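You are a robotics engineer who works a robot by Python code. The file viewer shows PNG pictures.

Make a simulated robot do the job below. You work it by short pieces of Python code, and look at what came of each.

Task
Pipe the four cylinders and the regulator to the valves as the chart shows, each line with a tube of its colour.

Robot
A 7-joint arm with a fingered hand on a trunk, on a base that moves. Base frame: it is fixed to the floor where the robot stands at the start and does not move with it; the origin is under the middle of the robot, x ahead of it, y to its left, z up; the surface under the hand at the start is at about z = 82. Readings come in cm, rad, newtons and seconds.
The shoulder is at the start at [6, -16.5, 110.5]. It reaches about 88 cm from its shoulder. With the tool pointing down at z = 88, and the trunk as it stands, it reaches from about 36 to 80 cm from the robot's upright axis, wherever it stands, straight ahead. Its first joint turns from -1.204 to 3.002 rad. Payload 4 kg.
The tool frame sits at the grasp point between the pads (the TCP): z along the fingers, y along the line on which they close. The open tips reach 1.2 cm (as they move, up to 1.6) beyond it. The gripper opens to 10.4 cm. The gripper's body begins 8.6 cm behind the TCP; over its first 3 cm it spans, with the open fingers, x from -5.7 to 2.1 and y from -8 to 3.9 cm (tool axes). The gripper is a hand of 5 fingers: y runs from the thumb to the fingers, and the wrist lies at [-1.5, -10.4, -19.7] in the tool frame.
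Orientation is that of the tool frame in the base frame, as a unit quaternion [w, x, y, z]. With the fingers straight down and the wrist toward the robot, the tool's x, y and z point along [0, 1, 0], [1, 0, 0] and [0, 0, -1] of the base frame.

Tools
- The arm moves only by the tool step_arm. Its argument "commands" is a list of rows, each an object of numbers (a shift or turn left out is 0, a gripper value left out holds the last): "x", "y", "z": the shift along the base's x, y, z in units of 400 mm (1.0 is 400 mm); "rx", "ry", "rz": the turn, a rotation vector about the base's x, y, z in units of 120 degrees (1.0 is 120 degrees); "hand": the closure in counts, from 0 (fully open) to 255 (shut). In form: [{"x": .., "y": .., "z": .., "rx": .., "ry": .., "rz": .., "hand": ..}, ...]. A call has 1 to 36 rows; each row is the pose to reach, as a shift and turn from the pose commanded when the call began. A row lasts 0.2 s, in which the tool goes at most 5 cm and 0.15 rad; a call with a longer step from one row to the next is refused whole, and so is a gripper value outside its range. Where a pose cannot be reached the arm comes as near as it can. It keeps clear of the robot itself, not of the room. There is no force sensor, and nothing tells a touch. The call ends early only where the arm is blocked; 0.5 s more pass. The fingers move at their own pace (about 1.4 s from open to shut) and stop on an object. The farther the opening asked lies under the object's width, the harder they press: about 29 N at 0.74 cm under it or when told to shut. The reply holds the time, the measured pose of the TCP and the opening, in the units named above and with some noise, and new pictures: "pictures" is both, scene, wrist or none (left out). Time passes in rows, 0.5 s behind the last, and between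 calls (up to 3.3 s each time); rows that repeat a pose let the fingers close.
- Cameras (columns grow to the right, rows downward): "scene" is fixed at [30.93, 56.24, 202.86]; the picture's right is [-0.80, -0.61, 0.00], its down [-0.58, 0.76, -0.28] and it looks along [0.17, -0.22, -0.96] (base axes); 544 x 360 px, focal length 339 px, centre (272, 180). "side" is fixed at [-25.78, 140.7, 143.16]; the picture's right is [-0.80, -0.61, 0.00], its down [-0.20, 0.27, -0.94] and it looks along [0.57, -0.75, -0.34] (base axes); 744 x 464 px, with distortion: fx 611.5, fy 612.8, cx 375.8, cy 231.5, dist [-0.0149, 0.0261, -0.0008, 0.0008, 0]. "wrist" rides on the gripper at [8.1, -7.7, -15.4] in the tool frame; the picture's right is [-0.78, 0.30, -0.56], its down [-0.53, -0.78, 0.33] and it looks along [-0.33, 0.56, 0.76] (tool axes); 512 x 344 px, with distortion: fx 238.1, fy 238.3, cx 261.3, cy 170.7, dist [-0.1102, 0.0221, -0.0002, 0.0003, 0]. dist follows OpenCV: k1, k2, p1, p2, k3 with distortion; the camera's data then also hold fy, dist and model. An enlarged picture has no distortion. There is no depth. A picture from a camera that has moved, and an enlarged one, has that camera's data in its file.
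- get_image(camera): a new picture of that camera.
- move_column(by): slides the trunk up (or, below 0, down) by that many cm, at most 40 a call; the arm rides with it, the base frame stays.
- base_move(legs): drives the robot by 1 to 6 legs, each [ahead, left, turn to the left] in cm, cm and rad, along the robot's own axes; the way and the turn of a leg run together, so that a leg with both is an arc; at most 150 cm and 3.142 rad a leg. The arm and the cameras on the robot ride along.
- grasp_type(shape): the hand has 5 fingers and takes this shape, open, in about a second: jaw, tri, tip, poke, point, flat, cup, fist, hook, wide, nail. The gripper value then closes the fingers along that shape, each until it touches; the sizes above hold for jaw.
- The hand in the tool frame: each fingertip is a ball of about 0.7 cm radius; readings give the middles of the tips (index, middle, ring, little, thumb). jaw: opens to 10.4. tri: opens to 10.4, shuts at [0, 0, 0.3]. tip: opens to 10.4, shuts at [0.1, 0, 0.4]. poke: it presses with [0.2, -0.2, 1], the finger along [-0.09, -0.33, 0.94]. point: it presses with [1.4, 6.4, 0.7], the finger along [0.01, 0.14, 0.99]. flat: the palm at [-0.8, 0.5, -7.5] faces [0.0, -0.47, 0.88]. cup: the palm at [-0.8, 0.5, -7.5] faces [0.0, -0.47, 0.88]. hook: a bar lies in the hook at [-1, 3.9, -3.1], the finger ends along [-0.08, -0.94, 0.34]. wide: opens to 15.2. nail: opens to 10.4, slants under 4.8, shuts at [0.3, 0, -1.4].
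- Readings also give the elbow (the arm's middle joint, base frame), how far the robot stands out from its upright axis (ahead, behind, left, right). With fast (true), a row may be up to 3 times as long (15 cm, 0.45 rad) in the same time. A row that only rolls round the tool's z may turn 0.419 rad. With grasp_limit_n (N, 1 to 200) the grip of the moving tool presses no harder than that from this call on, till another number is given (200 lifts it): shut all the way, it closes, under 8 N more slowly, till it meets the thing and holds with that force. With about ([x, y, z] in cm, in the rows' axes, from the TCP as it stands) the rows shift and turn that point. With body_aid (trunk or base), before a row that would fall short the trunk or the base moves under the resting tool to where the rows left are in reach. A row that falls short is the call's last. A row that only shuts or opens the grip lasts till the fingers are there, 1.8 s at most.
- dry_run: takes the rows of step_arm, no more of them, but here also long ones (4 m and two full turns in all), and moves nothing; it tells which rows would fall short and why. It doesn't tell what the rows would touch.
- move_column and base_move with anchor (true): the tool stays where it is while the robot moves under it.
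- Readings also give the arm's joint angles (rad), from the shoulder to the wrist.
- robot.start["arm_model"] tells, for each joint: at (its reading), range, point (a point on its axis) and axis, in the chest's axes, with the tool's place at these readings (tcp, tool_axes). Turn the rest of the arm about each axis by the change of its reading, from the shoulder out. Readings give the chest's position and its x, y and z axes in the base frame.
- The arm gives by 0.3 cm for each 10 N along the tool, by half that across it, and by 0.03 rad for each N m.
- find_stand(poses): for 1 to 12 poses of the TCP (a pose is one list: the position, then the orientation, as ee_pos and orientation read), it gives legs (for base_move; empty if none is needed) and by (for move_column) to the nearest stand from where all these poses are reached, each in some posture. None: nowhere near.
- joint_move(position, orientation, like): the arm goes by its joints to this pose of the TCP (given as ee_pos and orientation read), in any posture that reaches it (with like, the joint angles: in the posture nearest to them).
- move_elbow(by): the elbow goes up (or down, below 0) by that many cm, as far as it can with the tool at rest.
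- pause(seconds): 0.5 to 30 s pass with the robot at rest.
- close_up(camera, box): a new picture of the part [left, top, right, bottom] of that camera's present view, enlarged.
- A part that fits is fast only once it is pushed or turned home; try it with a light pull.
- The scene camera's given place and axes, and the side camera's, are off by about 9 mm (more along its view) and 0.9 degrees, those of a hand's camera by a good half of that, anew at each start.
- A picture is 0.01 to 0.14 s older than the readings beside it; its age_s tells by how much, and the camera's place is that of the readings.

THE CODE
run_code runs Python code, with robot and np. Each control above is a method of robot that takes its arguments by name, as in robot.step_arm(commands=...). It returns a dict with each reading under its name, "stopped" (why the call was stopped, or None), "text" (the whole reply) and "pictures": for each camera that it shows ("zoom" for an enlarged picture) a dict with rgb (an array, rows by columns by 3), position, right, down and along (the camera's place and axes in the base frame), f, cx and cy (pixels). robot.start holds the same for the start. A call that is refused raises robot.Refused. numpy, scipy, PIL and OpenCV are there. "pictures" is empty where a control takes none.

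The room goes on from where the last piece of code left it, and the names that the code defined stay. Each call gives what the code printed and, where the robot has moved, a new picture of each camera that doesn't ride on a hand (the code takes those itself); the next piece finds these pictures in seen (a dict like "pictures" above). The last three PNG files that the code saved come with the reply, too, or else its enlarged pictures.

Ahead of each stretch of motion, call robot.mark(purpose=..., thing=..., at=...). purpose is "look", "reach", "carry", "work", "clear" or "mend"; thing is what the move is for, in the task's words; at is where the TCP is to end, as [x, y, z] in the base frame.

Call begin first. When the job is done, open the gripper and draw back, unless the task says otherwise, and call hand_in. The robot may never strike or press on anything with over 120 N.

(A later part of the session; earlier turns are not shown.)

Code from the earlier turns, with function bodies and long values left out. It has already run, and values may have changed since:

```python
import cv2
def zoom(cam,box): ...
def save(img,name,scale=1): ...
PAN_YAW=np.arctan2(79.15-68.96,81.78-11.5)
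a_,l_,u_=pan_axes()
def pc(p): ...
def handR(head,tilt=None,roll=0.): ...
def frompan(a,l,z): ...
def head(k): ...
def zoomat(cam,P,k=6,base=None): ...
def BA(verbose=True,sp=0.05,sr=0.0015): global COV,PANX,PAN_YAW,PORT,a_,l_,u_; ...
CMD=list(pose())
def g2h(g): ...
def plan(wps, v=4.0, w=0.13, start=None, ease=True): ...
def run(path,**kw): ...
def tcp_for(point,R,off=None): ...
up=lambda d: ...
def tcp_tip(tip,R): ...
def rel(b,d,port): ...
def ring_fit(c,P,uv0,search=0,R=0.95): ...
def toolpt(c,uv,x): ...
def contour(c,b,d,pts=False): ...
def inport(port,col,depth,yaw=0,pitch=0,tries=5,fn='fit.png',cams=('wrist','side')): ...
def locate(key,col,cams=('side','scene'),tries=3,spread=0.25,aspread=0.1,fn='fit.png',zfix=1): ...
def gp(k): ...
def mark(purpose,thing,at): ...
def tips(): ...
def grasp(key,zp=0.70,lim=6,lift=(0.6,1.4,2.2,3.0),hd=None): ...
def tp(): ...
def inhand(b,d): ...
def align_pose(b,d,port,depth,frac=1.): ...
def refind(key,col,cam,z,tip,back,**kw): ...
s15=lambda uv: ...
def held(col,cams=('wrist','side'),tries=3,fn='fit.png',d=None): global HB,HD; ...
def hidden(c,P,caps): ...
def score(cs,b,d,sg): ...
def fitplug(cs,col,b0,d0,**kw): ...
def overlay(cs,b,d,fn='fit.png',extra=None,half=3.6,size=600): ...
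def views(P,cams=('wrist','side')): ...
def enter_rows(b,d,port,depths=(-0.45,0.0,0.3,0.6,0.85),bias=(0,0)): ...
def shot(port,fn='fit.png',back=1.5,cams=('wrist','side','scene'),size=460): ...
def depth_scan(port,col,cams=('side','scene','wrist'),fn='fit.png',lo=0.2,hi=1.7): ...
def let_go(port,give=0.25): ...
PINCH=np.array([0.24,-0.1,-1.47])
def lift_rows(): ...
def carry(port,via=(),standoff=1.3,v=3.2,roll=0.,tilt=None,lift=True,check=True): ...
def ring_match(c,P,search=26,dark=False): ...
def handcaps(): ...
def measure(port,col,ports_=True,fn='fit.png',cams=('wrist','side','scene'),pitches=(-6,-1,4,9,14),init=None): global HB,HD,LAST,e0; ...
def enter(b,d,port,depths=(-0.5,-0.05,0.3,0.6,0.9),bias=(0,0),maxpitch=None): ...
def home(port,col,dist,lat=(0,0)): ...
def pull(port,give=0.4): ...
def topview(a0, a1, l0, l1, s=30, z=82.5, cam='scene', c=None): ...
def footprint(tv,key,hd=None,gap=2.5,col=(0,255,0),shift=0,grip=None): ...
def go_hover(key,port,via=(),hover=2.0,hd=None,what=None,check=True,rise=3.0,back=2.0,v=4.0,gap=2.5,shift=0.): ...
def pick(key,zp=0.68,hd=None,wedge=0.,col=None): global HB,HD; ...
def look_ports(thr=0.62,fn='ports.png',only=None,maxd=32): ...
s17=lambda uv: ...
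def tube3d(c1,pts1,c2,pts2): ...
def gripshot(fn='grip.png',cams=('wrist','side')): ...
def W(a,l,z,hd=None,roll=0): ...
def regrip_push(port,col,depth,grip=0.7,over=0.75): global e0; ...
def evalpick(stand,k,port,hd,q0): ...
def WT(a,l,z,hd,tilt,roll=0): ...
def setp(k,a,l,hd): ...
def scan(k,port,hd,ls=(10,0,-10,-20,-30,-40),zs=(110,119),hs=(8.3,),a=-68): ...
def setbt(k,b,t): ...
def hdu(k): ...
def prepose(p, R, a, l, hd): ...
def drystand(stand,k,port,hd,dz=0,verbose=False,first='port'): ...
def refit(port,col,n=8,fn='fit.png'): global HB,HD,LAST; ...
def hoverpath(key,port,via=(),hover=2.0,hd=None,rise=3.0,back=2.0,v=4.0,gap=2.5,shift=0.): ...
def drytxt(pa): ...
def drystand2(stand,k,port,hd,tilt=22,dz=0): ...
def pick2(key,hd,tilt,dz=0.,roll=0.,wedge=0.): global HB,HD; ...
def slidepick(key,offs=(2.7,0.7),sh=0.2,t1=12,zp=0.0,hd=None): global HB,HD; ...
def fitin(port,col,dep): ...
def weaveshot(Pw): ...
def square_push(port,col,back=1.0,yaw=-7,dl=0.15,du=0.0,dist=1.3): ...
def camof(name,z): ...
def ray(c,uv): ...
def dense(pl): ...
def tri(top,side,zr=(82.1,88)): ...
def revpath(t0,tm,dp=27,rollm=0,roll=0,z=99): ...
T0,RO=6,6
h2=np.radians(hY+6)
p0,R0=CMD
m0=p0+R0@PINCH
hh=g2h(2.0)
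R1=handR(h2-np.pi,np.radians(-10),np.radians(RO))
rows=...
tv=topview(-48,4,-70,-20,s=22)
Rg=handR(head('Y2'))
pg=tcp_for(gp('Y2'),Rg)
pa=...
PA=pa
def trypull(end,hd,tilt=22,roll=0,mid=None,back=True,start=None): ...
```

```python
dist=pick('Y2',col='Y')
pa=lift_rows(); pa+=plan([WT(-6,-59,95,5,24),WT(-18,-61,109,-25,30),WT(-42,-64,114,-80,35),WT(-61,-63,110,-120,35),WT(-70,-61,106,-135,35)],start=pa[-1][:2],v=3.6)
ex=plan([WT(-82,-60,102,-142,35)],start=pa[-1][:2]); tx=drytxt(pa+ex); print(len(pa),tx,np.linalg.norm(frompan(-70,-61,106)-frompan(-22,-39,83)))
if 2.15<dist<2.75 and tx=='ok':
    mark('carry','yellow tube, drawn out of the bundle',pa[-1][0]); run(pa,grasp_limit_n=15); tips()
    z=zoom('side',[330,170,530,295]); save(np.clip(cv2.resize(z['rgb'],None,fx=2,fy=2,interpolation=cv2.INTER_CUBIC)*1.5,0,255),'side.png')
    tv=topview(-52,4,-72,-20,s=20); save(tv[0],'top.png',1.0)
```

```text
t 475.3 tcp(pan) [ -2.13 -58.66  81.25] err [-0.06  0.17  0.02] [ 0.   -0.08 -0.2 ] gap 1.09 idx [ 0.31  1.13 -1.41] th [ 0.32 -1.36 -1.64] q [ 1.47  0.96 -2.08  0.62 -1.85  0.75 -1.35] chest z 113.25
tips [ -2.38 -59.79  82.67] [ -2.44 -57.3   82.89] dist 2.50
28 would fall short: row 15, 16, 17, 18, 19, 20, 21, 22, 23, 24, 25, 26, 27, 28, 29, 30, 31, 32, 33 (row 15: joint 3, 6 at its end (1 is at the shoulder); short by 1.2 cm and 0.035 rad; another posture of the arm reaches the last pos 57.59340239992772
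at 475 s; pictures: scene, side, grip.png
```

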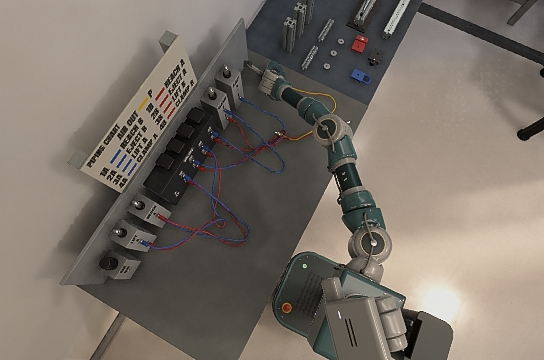

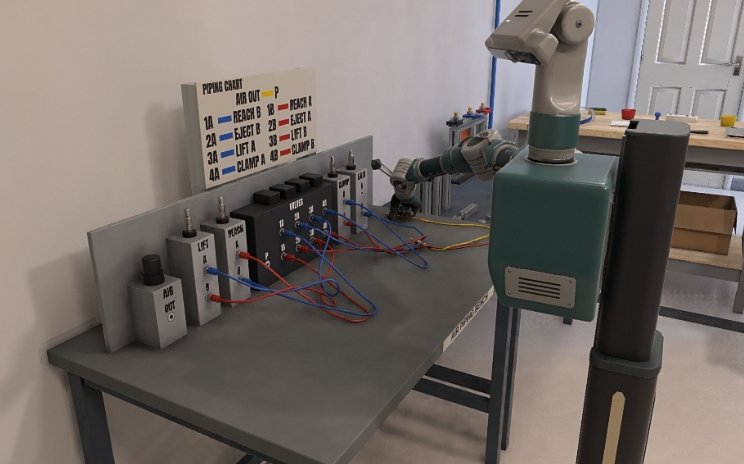

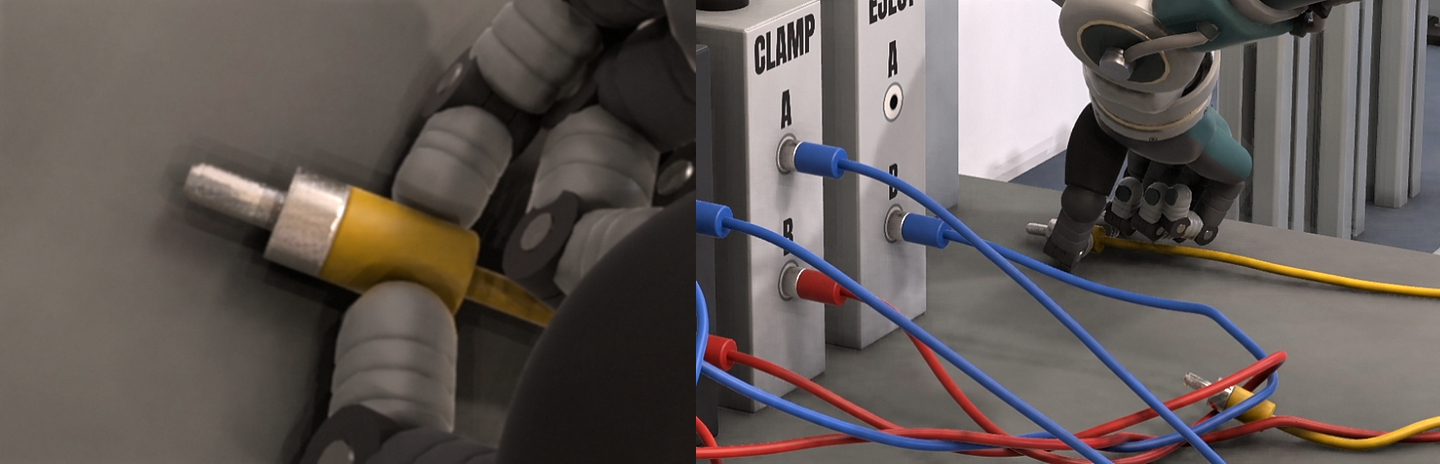

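```python
import re
def short(t):
    m=re.search(r'row ([\d, ]+) \(row (\d+): ([^;(]*).*?short by ([\d.]+) cm and ([\d.]+)',t)
    return 'ok' if t=='ok' else ('rows %s.. %s %s %s'%(m.group(2),m.group(3),m.group(4),m.group(5)) if m else t[:80])
def pullpath(h,ti,ro,zz=(107,111,109,106)):
    pa=lift_rows(); pa+=plan([WT(-6,-59,95,5,24),WT(-18,-61,zz[0],h[0],ti*0.5+11,ro*0.5),WT(-42,-64,zz[1],h[1],ti,ro),WT(-61,-63,zz[2],h[2],ti,ro),WT(-70,-61,zz[3],h[3],ti,ro)],start=pa[-1][:2],v=3.6)
    ex=plan([WT(-82,-61,102,h[3]-6,ti,ro)],start=pa[-1][:2])
    bk=plan([WT(-62,-54,106,h[2],ti,ro),WT(-42,-35,105,h[1]*0.6,ti*0.5+11,ro*0.5),WT(-28,-12,102,-10,22,4),WT(-14,0,96,5,22,7),WT(-4.7,0,87.5,8.3,22,7)],start=ex[-1][:2])
    return pa,ex,bk
for h in [(-10,-45,-95,-125),(-15,-55,-105,-130),(-5,-35,-80,-110)]:
    for ti,ro in [(35,0),(35,15),(45,15),(25,20),(45,0)]:
        pa,ex,bk=pullpath(h,ti,ro); print(h,ti,ro,len(pa),short(drytxt(pa+ex)),'|',short(drytxt(pa+ex+bk)))
```

```text
(-10, -45, -95, -125) 35 0 29 ok | rows 24.. joint 4 at its end  2.0 0.087
(-10, -45, -95, -125) 35 15 29 rows 34.. joint 2, 6 at its end  1.6 0.0 | rows 18.. joint 2, 6 at its end  0.9 0.052
(-10, -45, -95, -125) 45 15 29 ok | rows 19.. joint 1, 2 at its end  2.3 0.052
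(-10, -45, -95, -125) 25 20 29 rows 33.. joint 2, 6 at its end  3.3 0.017 | rows 17.. joint 2, 6 at its end  3.0 0.017
(-10, -45, -95, -125) 45 0 29 ok | rows 24.. joint 4 at its end  5.5 0.227
(-15, -55, -105, -130) 35 0 29 ok | rows 24.. joint 4 at its end  0.5 0.017
(-15, -55, -105, -130) 35 15 28 ok | rows 24.. joint 4 at its end  0.8 0.035
(-15, -55, -105, -130) 45 15 28 ok | rows 24.. joint 4 at its end  4.4 0.209
(-15, -55, -105, -130) 25 20 28 rows 32.. joint 2, 6 at its end  1.7 0.017 | rows 17.. joint 2, 6 at its end  2.8 0.017
(-15, -55, -105, -130) 45 0 29 ok | rows 24.. joint 4 at its end  3.7 0.175
(-5, -35, -80, -110) 35 0 28 ok | rows 19.. joint 1, 2 at its end  2.5 0.07
(-5, -35, -80, -110) 35 15 28 rows 31.. joint 2, 6 at its end  2.8 0.017 | rows 16.. joint 2, 6 at its end  3.0 0.017
(-5, -35, -80, -110) 45 15 28 rows 31.. joint 2, 6 at its end  2.8 0.017 | rows 16.. joint 2, 6 at its end  3.1 0.017
(-5, -35, -80, -110) 25 20 28 rows 30.. joint 2, 6 at its end  0.5 0.0 | rows 16.. joint 2, 6 at its end  3.9 0.035
(-5, -35, -80, -110) 45 0 28 ok | rows 19.. joint 2 at its end  5.4 0.14
at 475 s; pictures: scene, side
```

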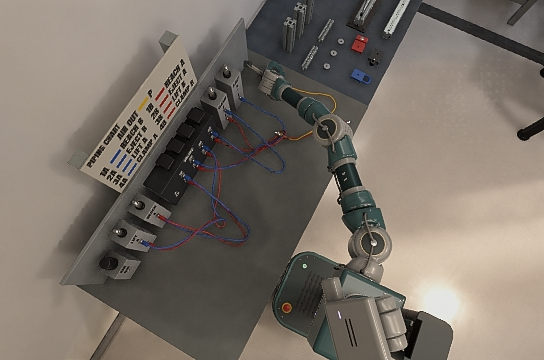

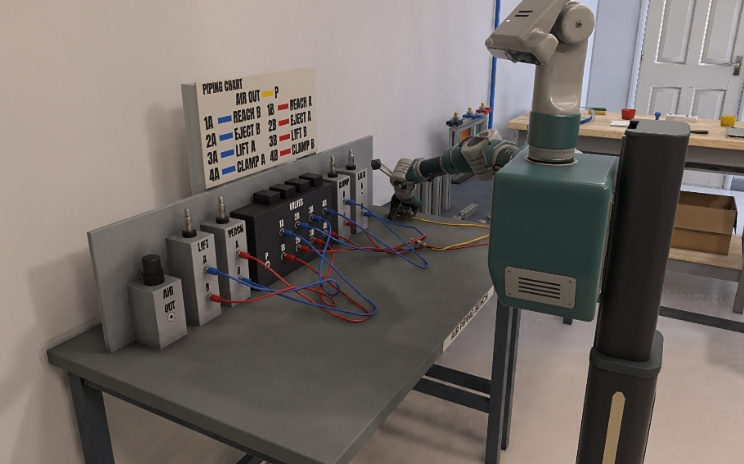

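```python
pa,ex,bk=pullpath((-15,-55,-105,-130),35,0)
mark('carry','yellow tube, drawn out of the bundle',pa[-1][0]); run(pa,grasp_limit_n=15); tips()
def rightviews():
    z=zoom('side',[330,170,530,295]); save(np.clip(cv2.resize(z['rgb'],None,fx=2,fy=2,interpolation=cv2.INTER_CUBIC)*1.5,0,255),'side.png')
    tv=topview(-52,4,-72,-20,s=20); save(tv[0],'top.png',1.0)
rightviews()
```

```text
t 482.7 tcp(pan) [-70.82 -61.15 104.72] err [-0.29  0.17  0.06] [ 0.09 -0.01  0.21] gap 0.72 idx [ 0.28  0.93 -1.35] th [ 0.4  -1.24 -1.48] q [ 0.5   2.38 -1.38  1.5  -1.29  1.75  0.18] chest z 112.99
tips [-71.03 -60.09 105.99] [-69.6  -61.72 106.16] dist 2.18
at 484 s; pictures: scene, side, side.png, top.png
```

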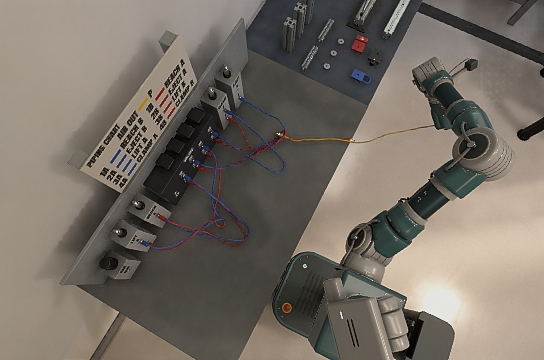

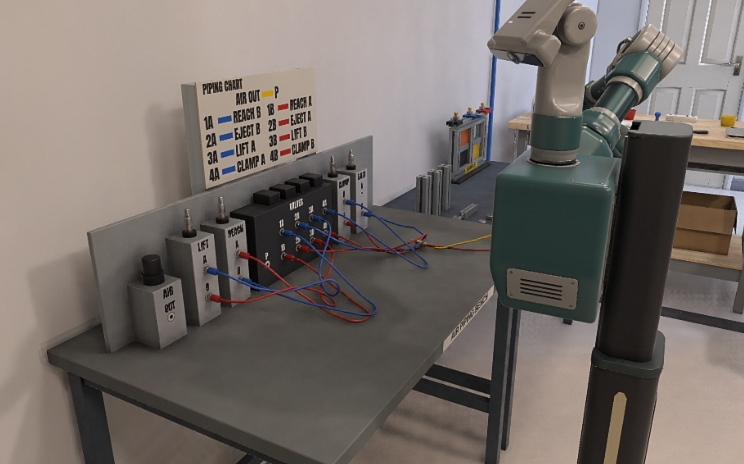

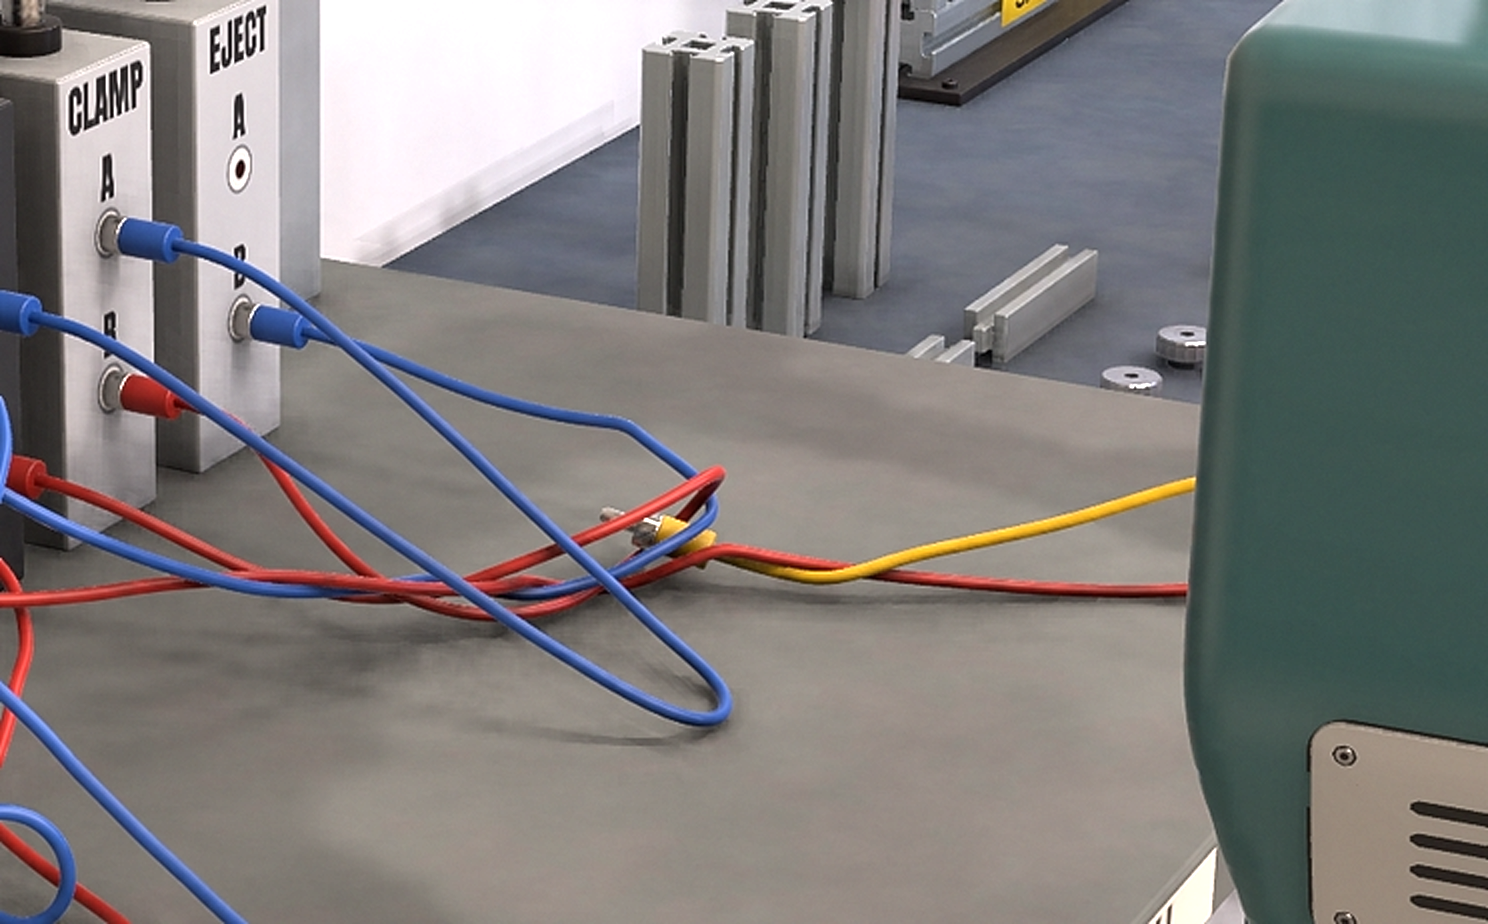

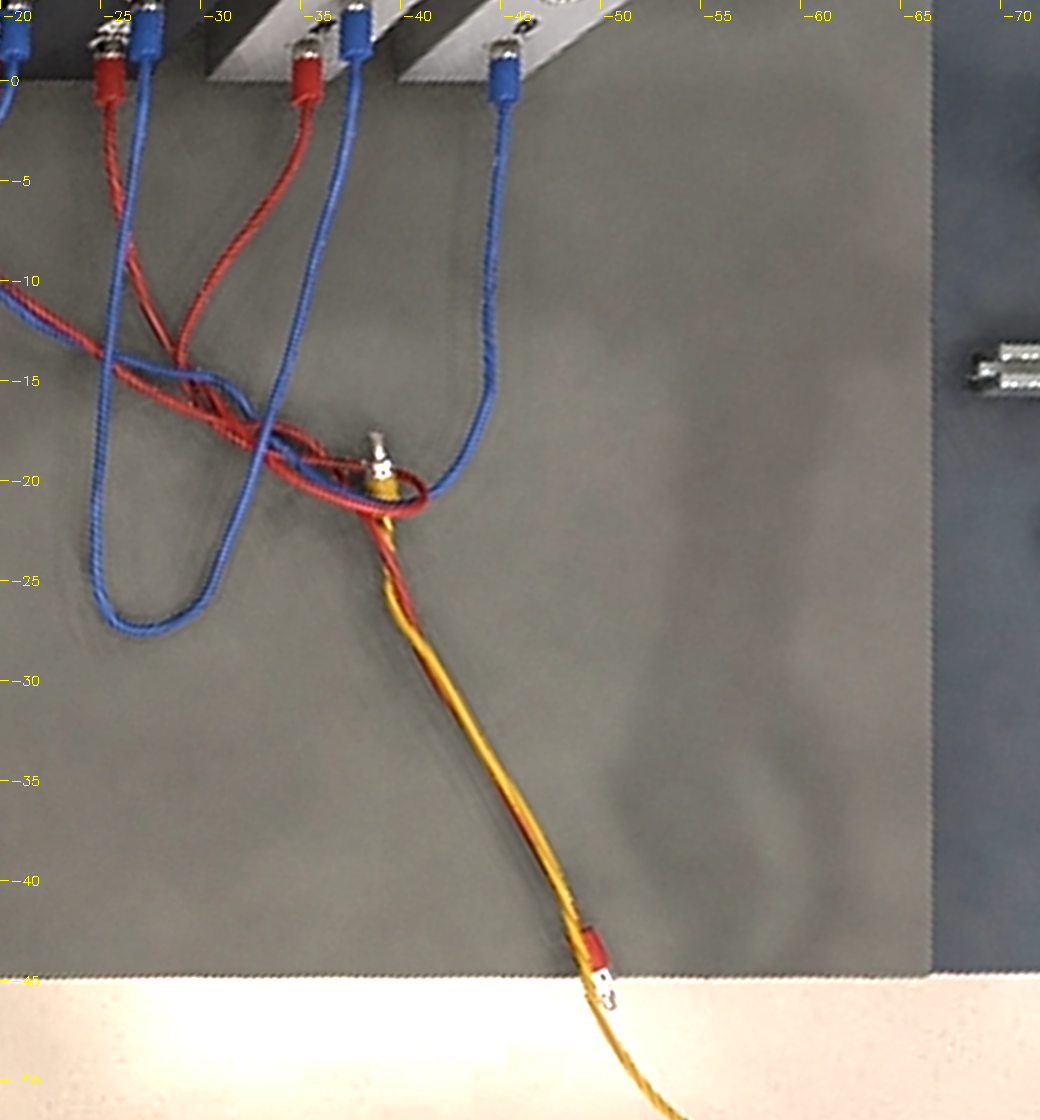

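```python
S0_=frompan(-21.9,-39,83)
for end,hd,ti in [((-74,-56,120),-135,38),((-72,-55,124),-135,40),((-76,-58,118),-140,38),((-70,-53,128),-135,42),((-75,-54,121),-145,40),((-75,-54,121),-155,40)]:
    pb=plan([WT(*end,hd,ti)],v=2); v=frompan(*end)-S0_
    print(end,hd,ti,round(np.linalg.norm(v),1),round(np.degrees(np.arcsin(v[2]/np.linalg.norm(v)))),short(drytxt(pb)))
```

```text
(-74, -56, 120) -135 38 66.1 34 ok
(-72, -55, 124) -135 40 66.7 38 ok
(-76, -58, 118) -140 38 67.2 31 ok
(-70, -53, 128) -135 42 67.3 42 ok
(-75, -54, 121) -145 40 67.0 35 ok
(-75, -54, 121) -155 40 67.0 35 ok
at 484 s; pictures: scene, side
```

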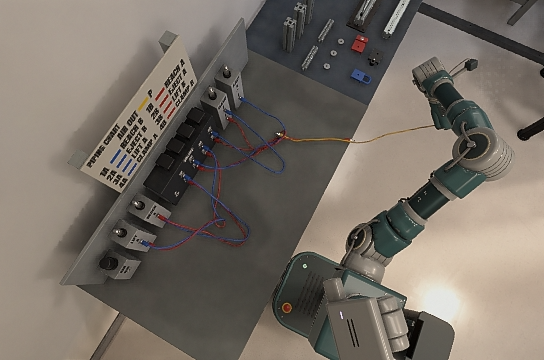

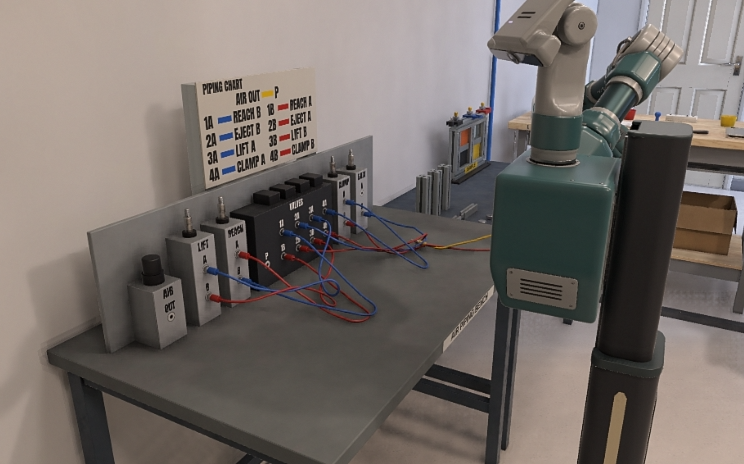

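```python
run(plan([WT(-74,-57,113,-140,38)],v=1.6)); tips(); rightviews()
def wz(Pw):
    ims=[]
    for cam,k in (('side',10),('scene',12)):
        z=zoomat(cam,Pw,k=k); ims.append(cv2.resize(z['rgb'],(int(540*z['rgb'].shape[1]/z['rgb'].shape[0]),540),interpolation=cv2.INTER_CUBIC))
    save(np.clip(np.hstack(ims)*1.5,0,255),'weave.png')
wz(frompan(-23,-39,84))
```

```text
t 485.4 tcp(pan) [-74.88 -57.06 111.68] err [-0.25  0.2  -0.01] [ 0.33  0.11 -0.18] gap 0.74 idx [ 0.33  1.01 -1.31] th [ 0.4  -1.24 -1.48] q [ 0.42  2.54 -1.41  1.52 -1.16  1.83  0.18] chest z 112.96
tips [-74.94 -55.92 112.92] [-73.72 -57.81 113.09] dist 2.26
at 486 s; pictures: scene, side, side.png, top.png, weave.png
```

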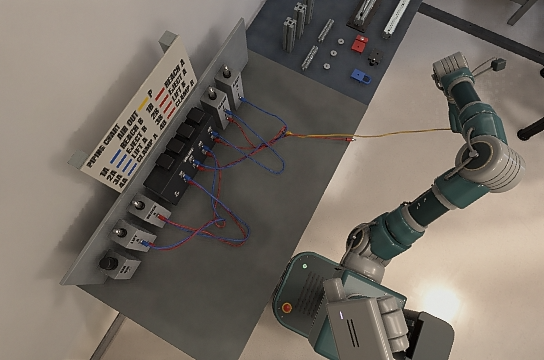

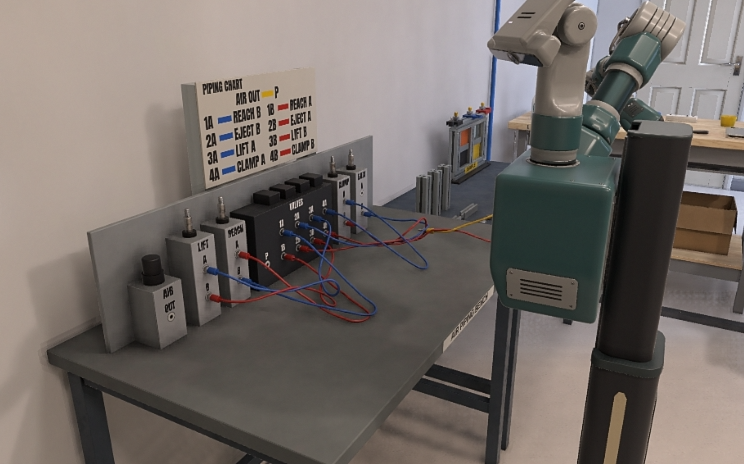

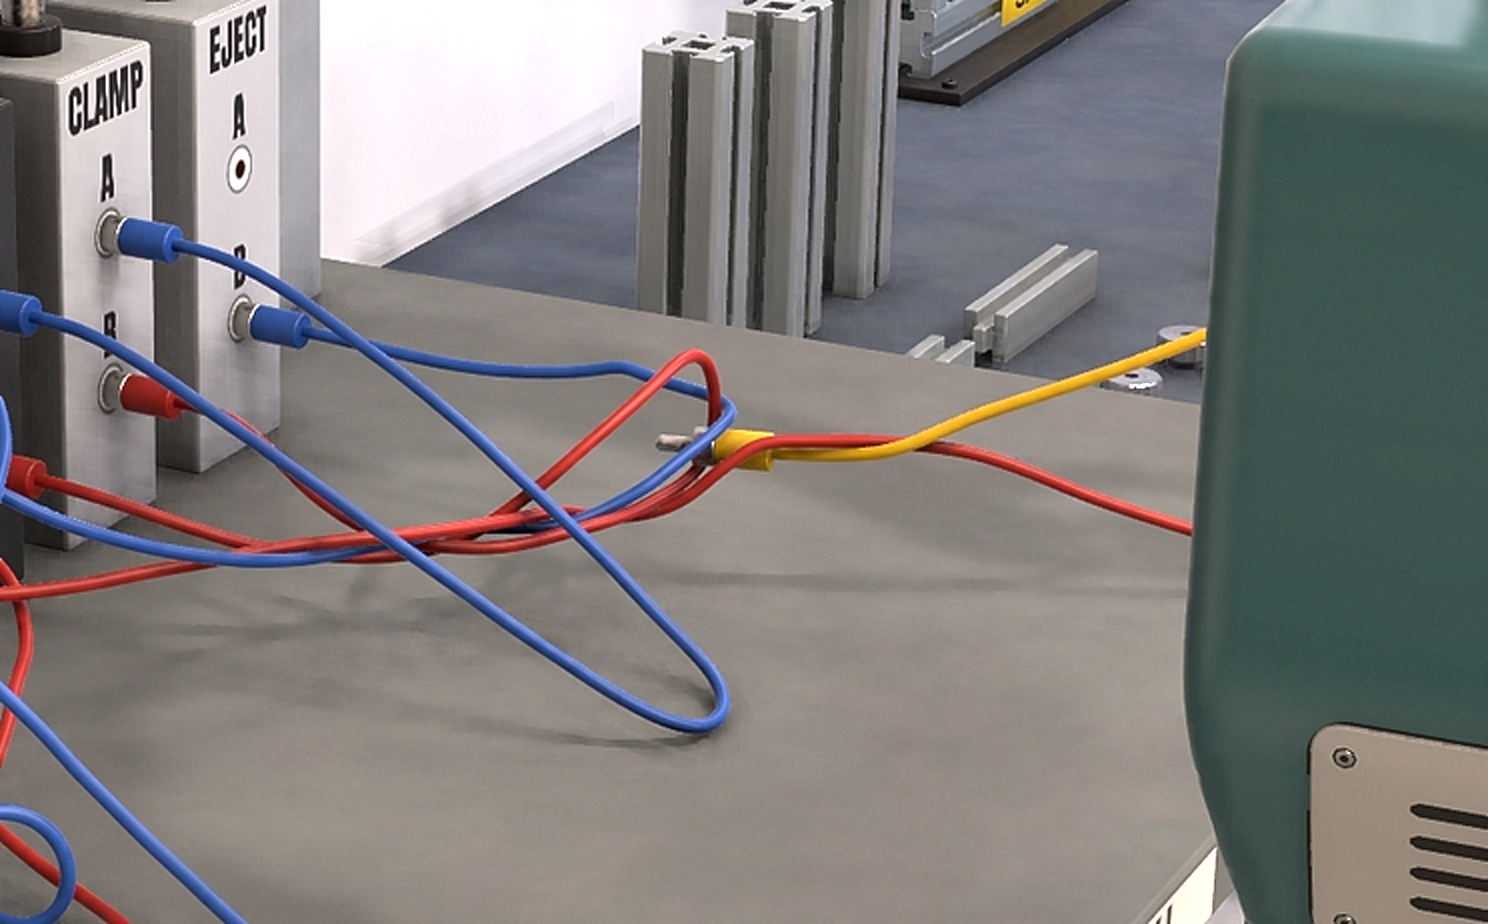

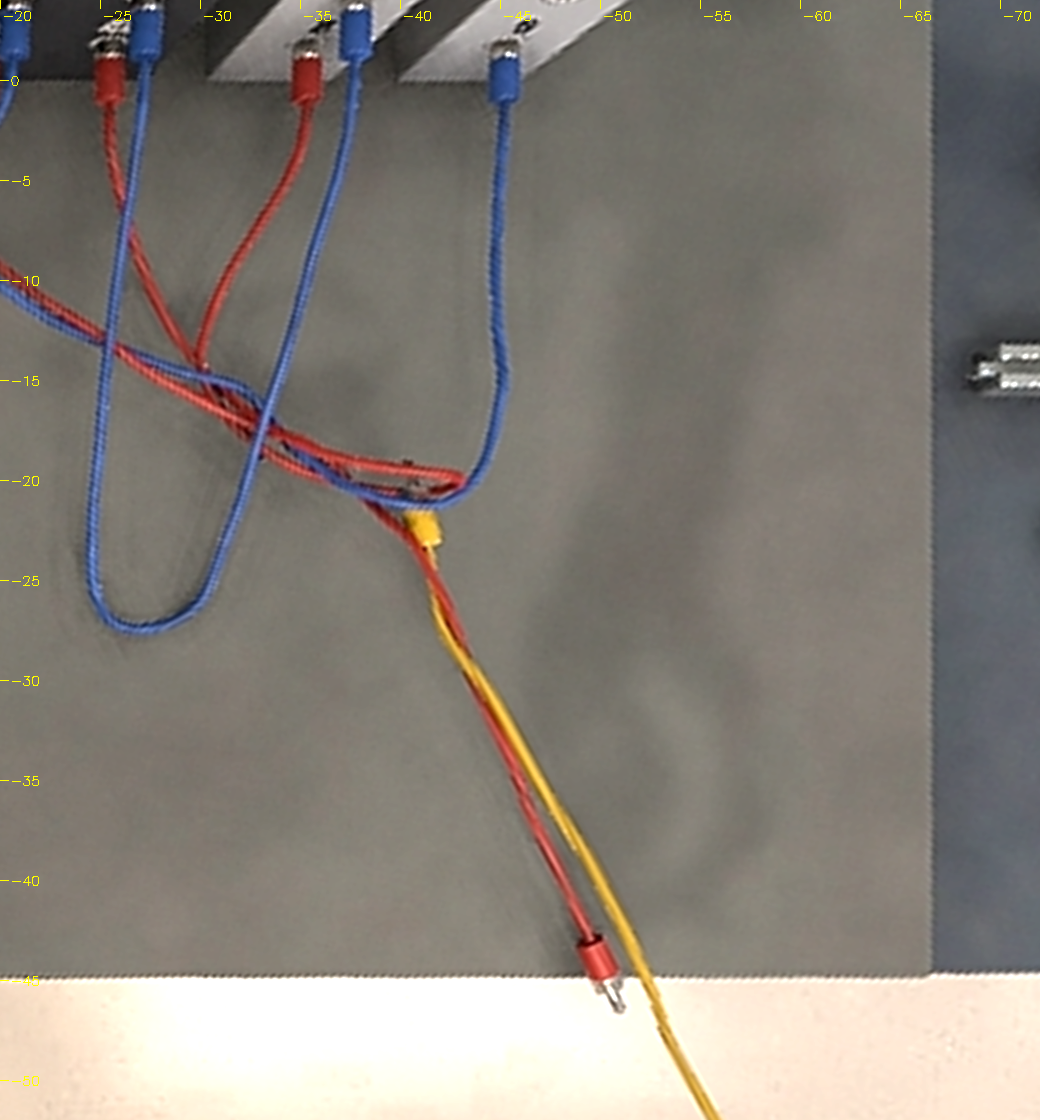

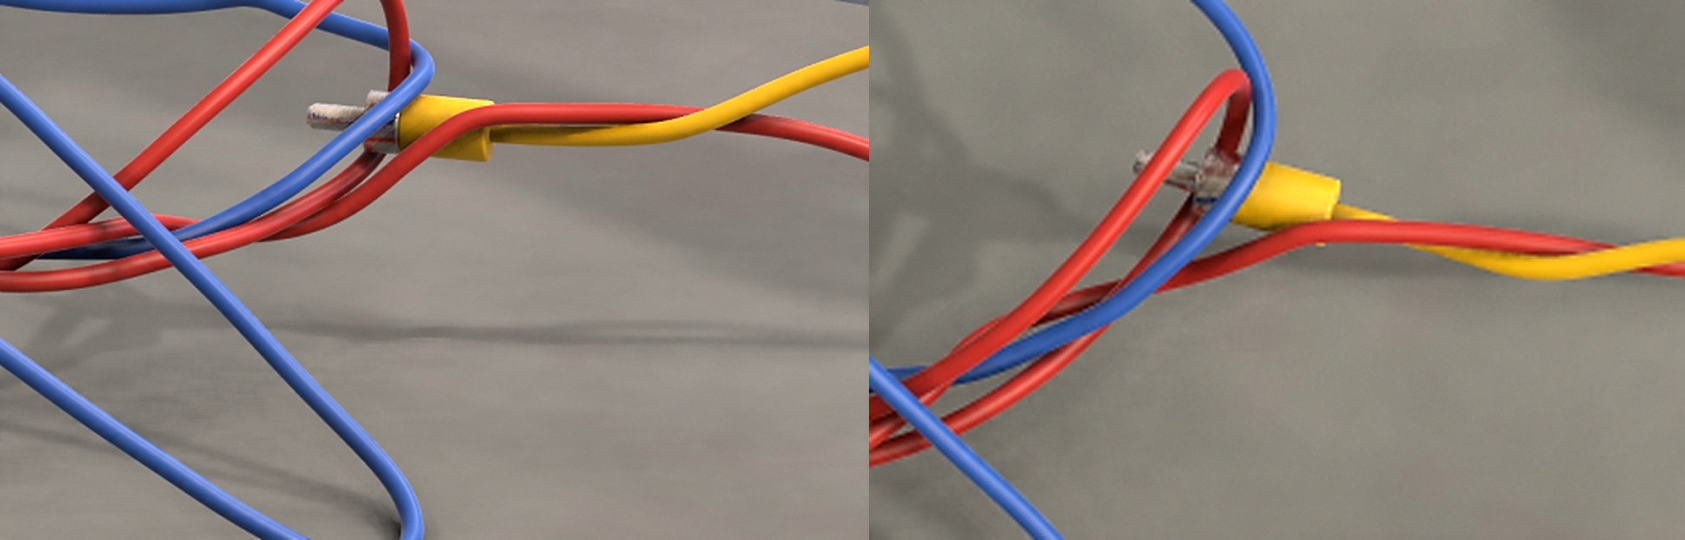

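```python
pb=plan([WT(-74.5,-57,120,-143,40)],v=1.3); tx=drytxt(pb); print(short(tx))
if tx=='ok': run(pb); tips(); rightviews(); wz(frompan(-25,-40,86))
```

```text
ok
t 488.2 tcp(pan) [-75.44 -57.38 118.51] err [-0.21 -0.14 -0.21] [-0.01  0.19 -0.05] gap 0.72 idx [ 0.36  1.04 -1.2 ] th [ 0.4  -1.24 -1.48] q [ 0.45  2.57 -1.32  1.38 -1.23  2.02  0.12] chest z 113.13
tips [-75.51 -56.23 119.66] [-74.28 -58.16 119.9 ] dist 2.30
at 490 s; pictures: scene, side, side.png, top.png, weave.png
```

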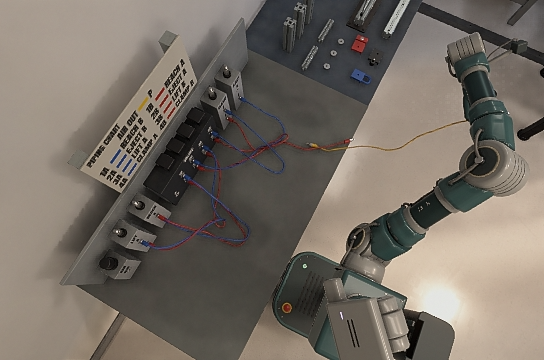

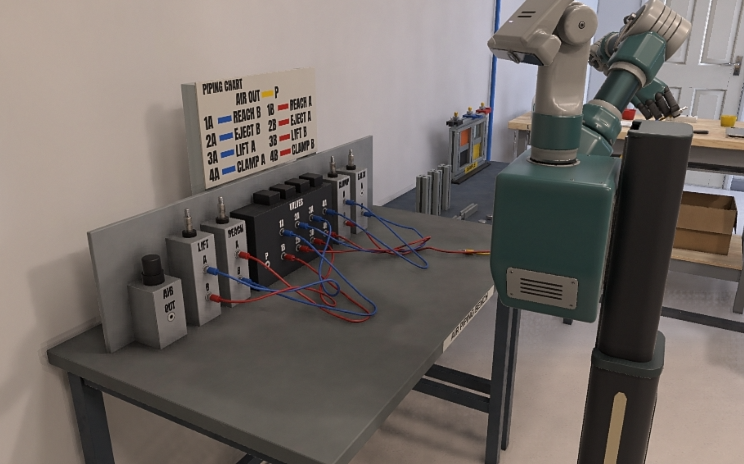

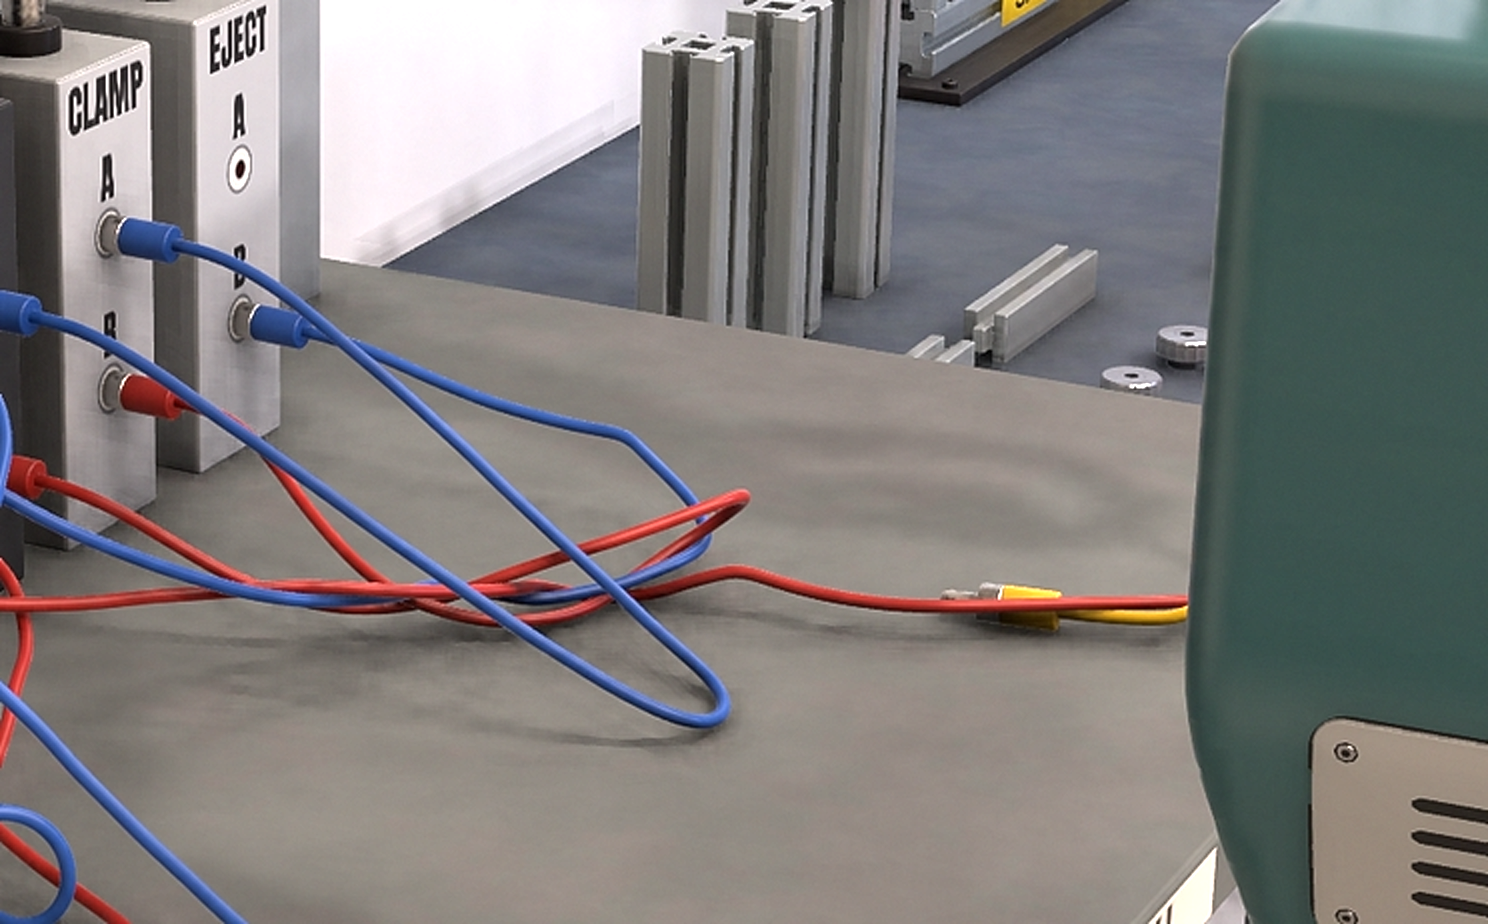

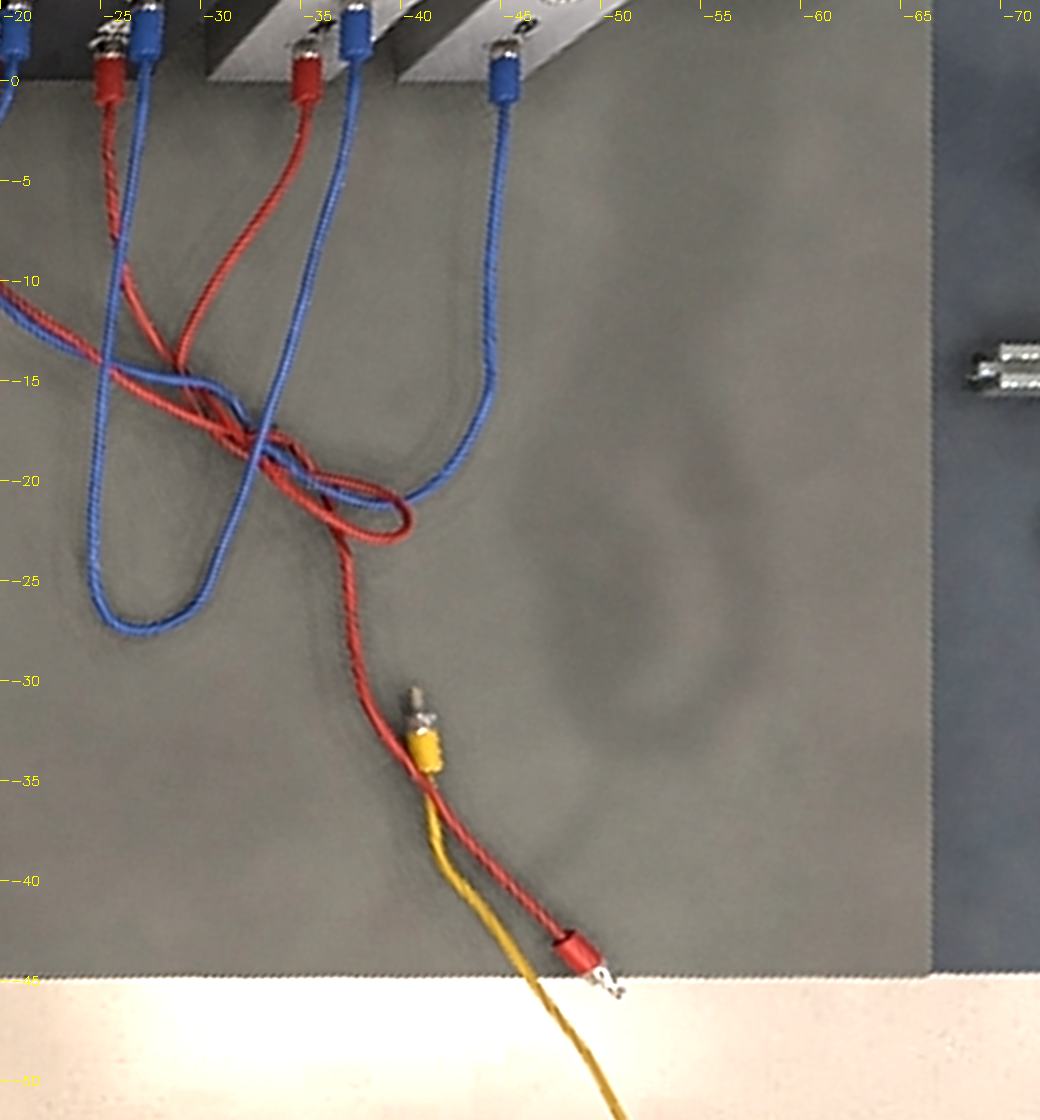

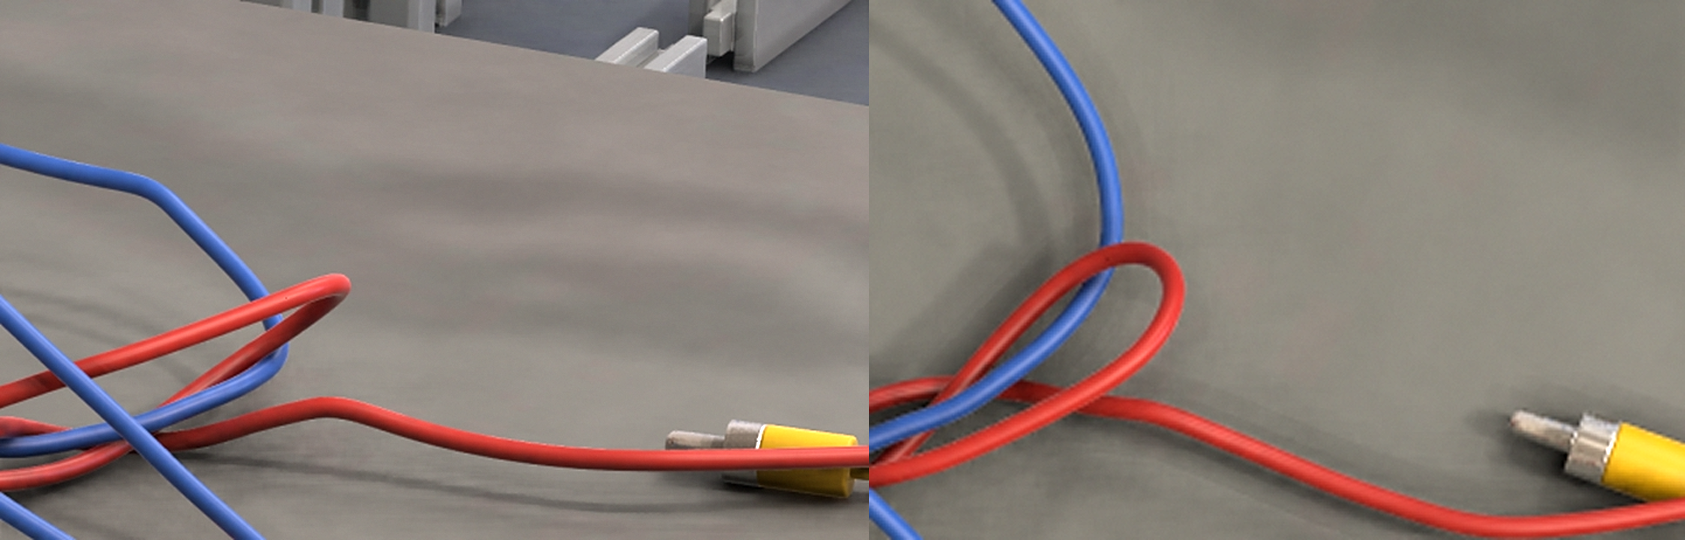

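```python
for p_,c_ in [('2A','B'),('2B','R'),('4B','R'),('CLAMPB','R'),('EJECTB','B')]: depth_scan(p_,c_,cams=('side','scene'))
Ri=handR(PAN_YAW,None,np.radians(7)); pi=tcp_tip(PORT['P']-1.3*a_,Ri)
def toP(v):
    return plan(v+[(pi-1.5*a_,Ri),(pi,Ri)],v=4)
cands={'a':[WT(-62,-58,122,-105,40),WT(-44,-46,124,-50,38),WT(-32,-24,120,-18,32),WT(-22,-6,107,0,26,4),WT(-12,0,95,7,22,7)],
'b':[WT(-62,-58,118,-105,38),WT(-45,-47,118,-50,32),WT(-34,-25,114,-20,26),WT(-23,-6,104,0,24,4),WT(-12,0,95,7,22,7)],
'c':[WT(-60,-60,120,-100,40),WT(-41,-50,122,-45,36),WT(-30,-27,118,-15,30),WT(-21,-7,106,0,25,4),WT(-12,0,95,7,22,7)]}
for k,v in cands.items(): pa=toP(v); print(k,len(pa),short(drytxt(pa)))
for q,R,_ in pa[-6:]: print(pc(q+R@PINCH).round(1),'wrist',pc(q+R@np.array([-1.5,-10.4,-19.7])).round(1),'cam',pc(q+R@np.array([8.1,-7.7,-15.4])).round(1))
tv=topview(-36,4,-20,36,s=20); save(tv[0],'top.png',1.0)
```

```text
depth 2A side 1.34 (38) scene 1.34 (37)
depth 2B side 1.31 (43) scene 1.34 (36)
depth 4B side 1.34 (28) scene 1.34 (43)
depth CLAMPB side 1.34 (33) scene 1.34 (43)
depth EJECTB side 1.34 (33) scene 1.34 (44)
a 34 rows 1.. joint 2, 6 at its end  1.4 0.07
b 33 rows 1.. joint 2, 6 at its end  1.4 0.07
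c 34 rows 28.. joint 1, 2, 6 at its end  0.7 0.0
[-15.9  -1.8  99.8] wrist [-24.    7.5 116.8] cam [-13.7   4.1 116.4]
[-13.5  -0.4  96.9] wrist [-21.7   8.4 114.2] cam [-11.3   5.3 113.5]
[-11.2   0.1  93.7] wrist [-19.5   8.5 111.1] cam [ -9.    5.6 110.4]
[-9.3  0.1 90.2] wrist [-17.7   8.4 107.6] cam [ -7.2   5.7 106.9]
[-6.5  0.  87.5] wrist [-15.    8.3 104.9] cam [ -4.5   5.6 104.2]
[-4.7  0.  87.5] wrist [-13.2   8.3 104.9] cam [ -2.7   5.6 104.1]
at 490 s; pictures: scene, side, fit.png, top.png
```

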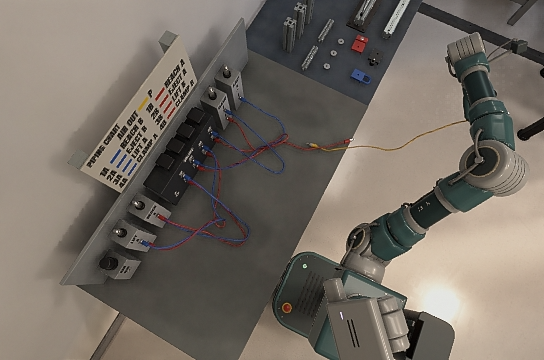

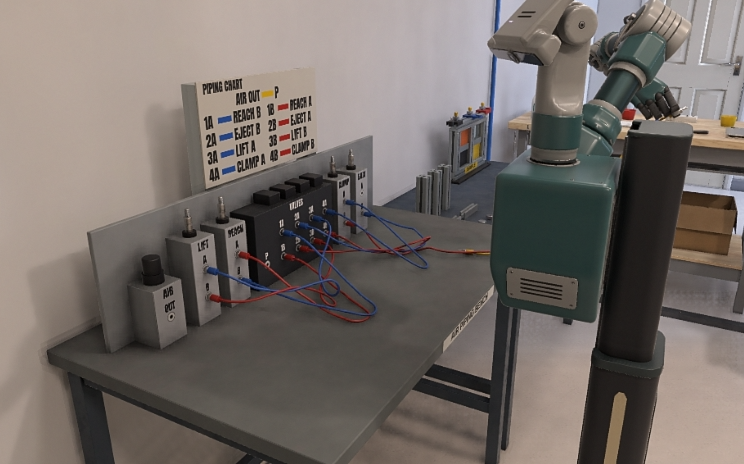

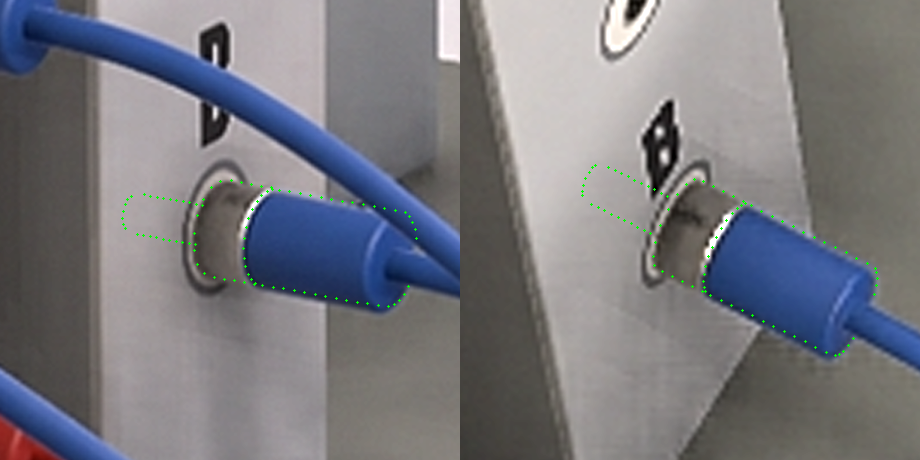

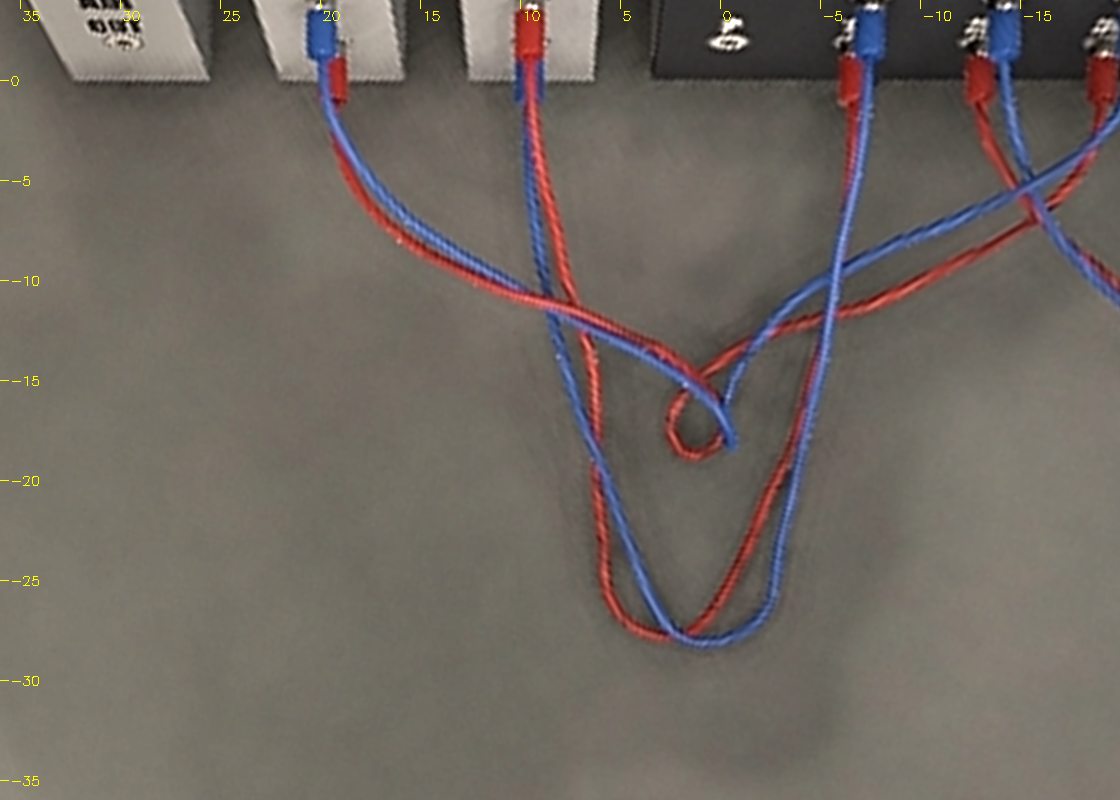

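```python
def toP(v):
    return plan(v+[WT(-8.5,0,93,8,22,7),(pi-0.8*a_+up(1.2),Ri),(pi,Ri)],v=4)
cands={}
for z1,z2,z3 in [(116,114,110),(112,108,104),(118,122,118)]:
  for h1,h2_,h3 in [(-115,-60,-25),(-120,-75,-40),(-105,-45,-10)]:
    v=[WT(-64,-61,z1,h1,36),WT(-43,-53,z2,h2_,30),WT(-29,-29,z3,h3,24),WT(-18,-7,(z3+96)/2,h3*0.2+5,22,4)]
    pa=toP(v); cands[(z1,z2,z3,h1,h2_,h3)]=pa; print((z1,z2,z3,h1,h2_,h3),len(pa),short(drytxt(pa)))
```

```text
(116, 114, 110, -115, -60, -25) 32 rows 27.. joint 1, 2 at its end  2.0 0.017
(116, 114, 110, -120, -75, -40) 30 rows 25.. joint 1, 2 at its end  2.4 0.035
(116, 114, 110, -105, -45, -10) 34 rows 29.. joint 1, 2 at its end  1.4 0.0
(112, 108, 104, -115, -60, -25) 31 rows 26.. joint 1, 2 at its end  0.7 0.0
(112, 108, 104, -120, -75, -40) 30 rows 25.. joint 1, 2 at its end  1.8 0.035
(112, 108, 104, -105, -45, -10) 33 rows 28.. joint 1, 2 at its end  0.5 0.0
(118, 122, 118, -115, -60, -25) 33 rows 28.. joint 1, 2, 6 at its end  3.7 0.017
(118, 122, 118, -120, -75, -40) 31 rows 26.. joint 1, 2, 6 at its end  3.9 0.035
(118, 122, 118, -105, -45, -10) 35 rows 30.. joint 1, 2 at its end  2.8 0.017
at 490 s; pictures: scene, side
```

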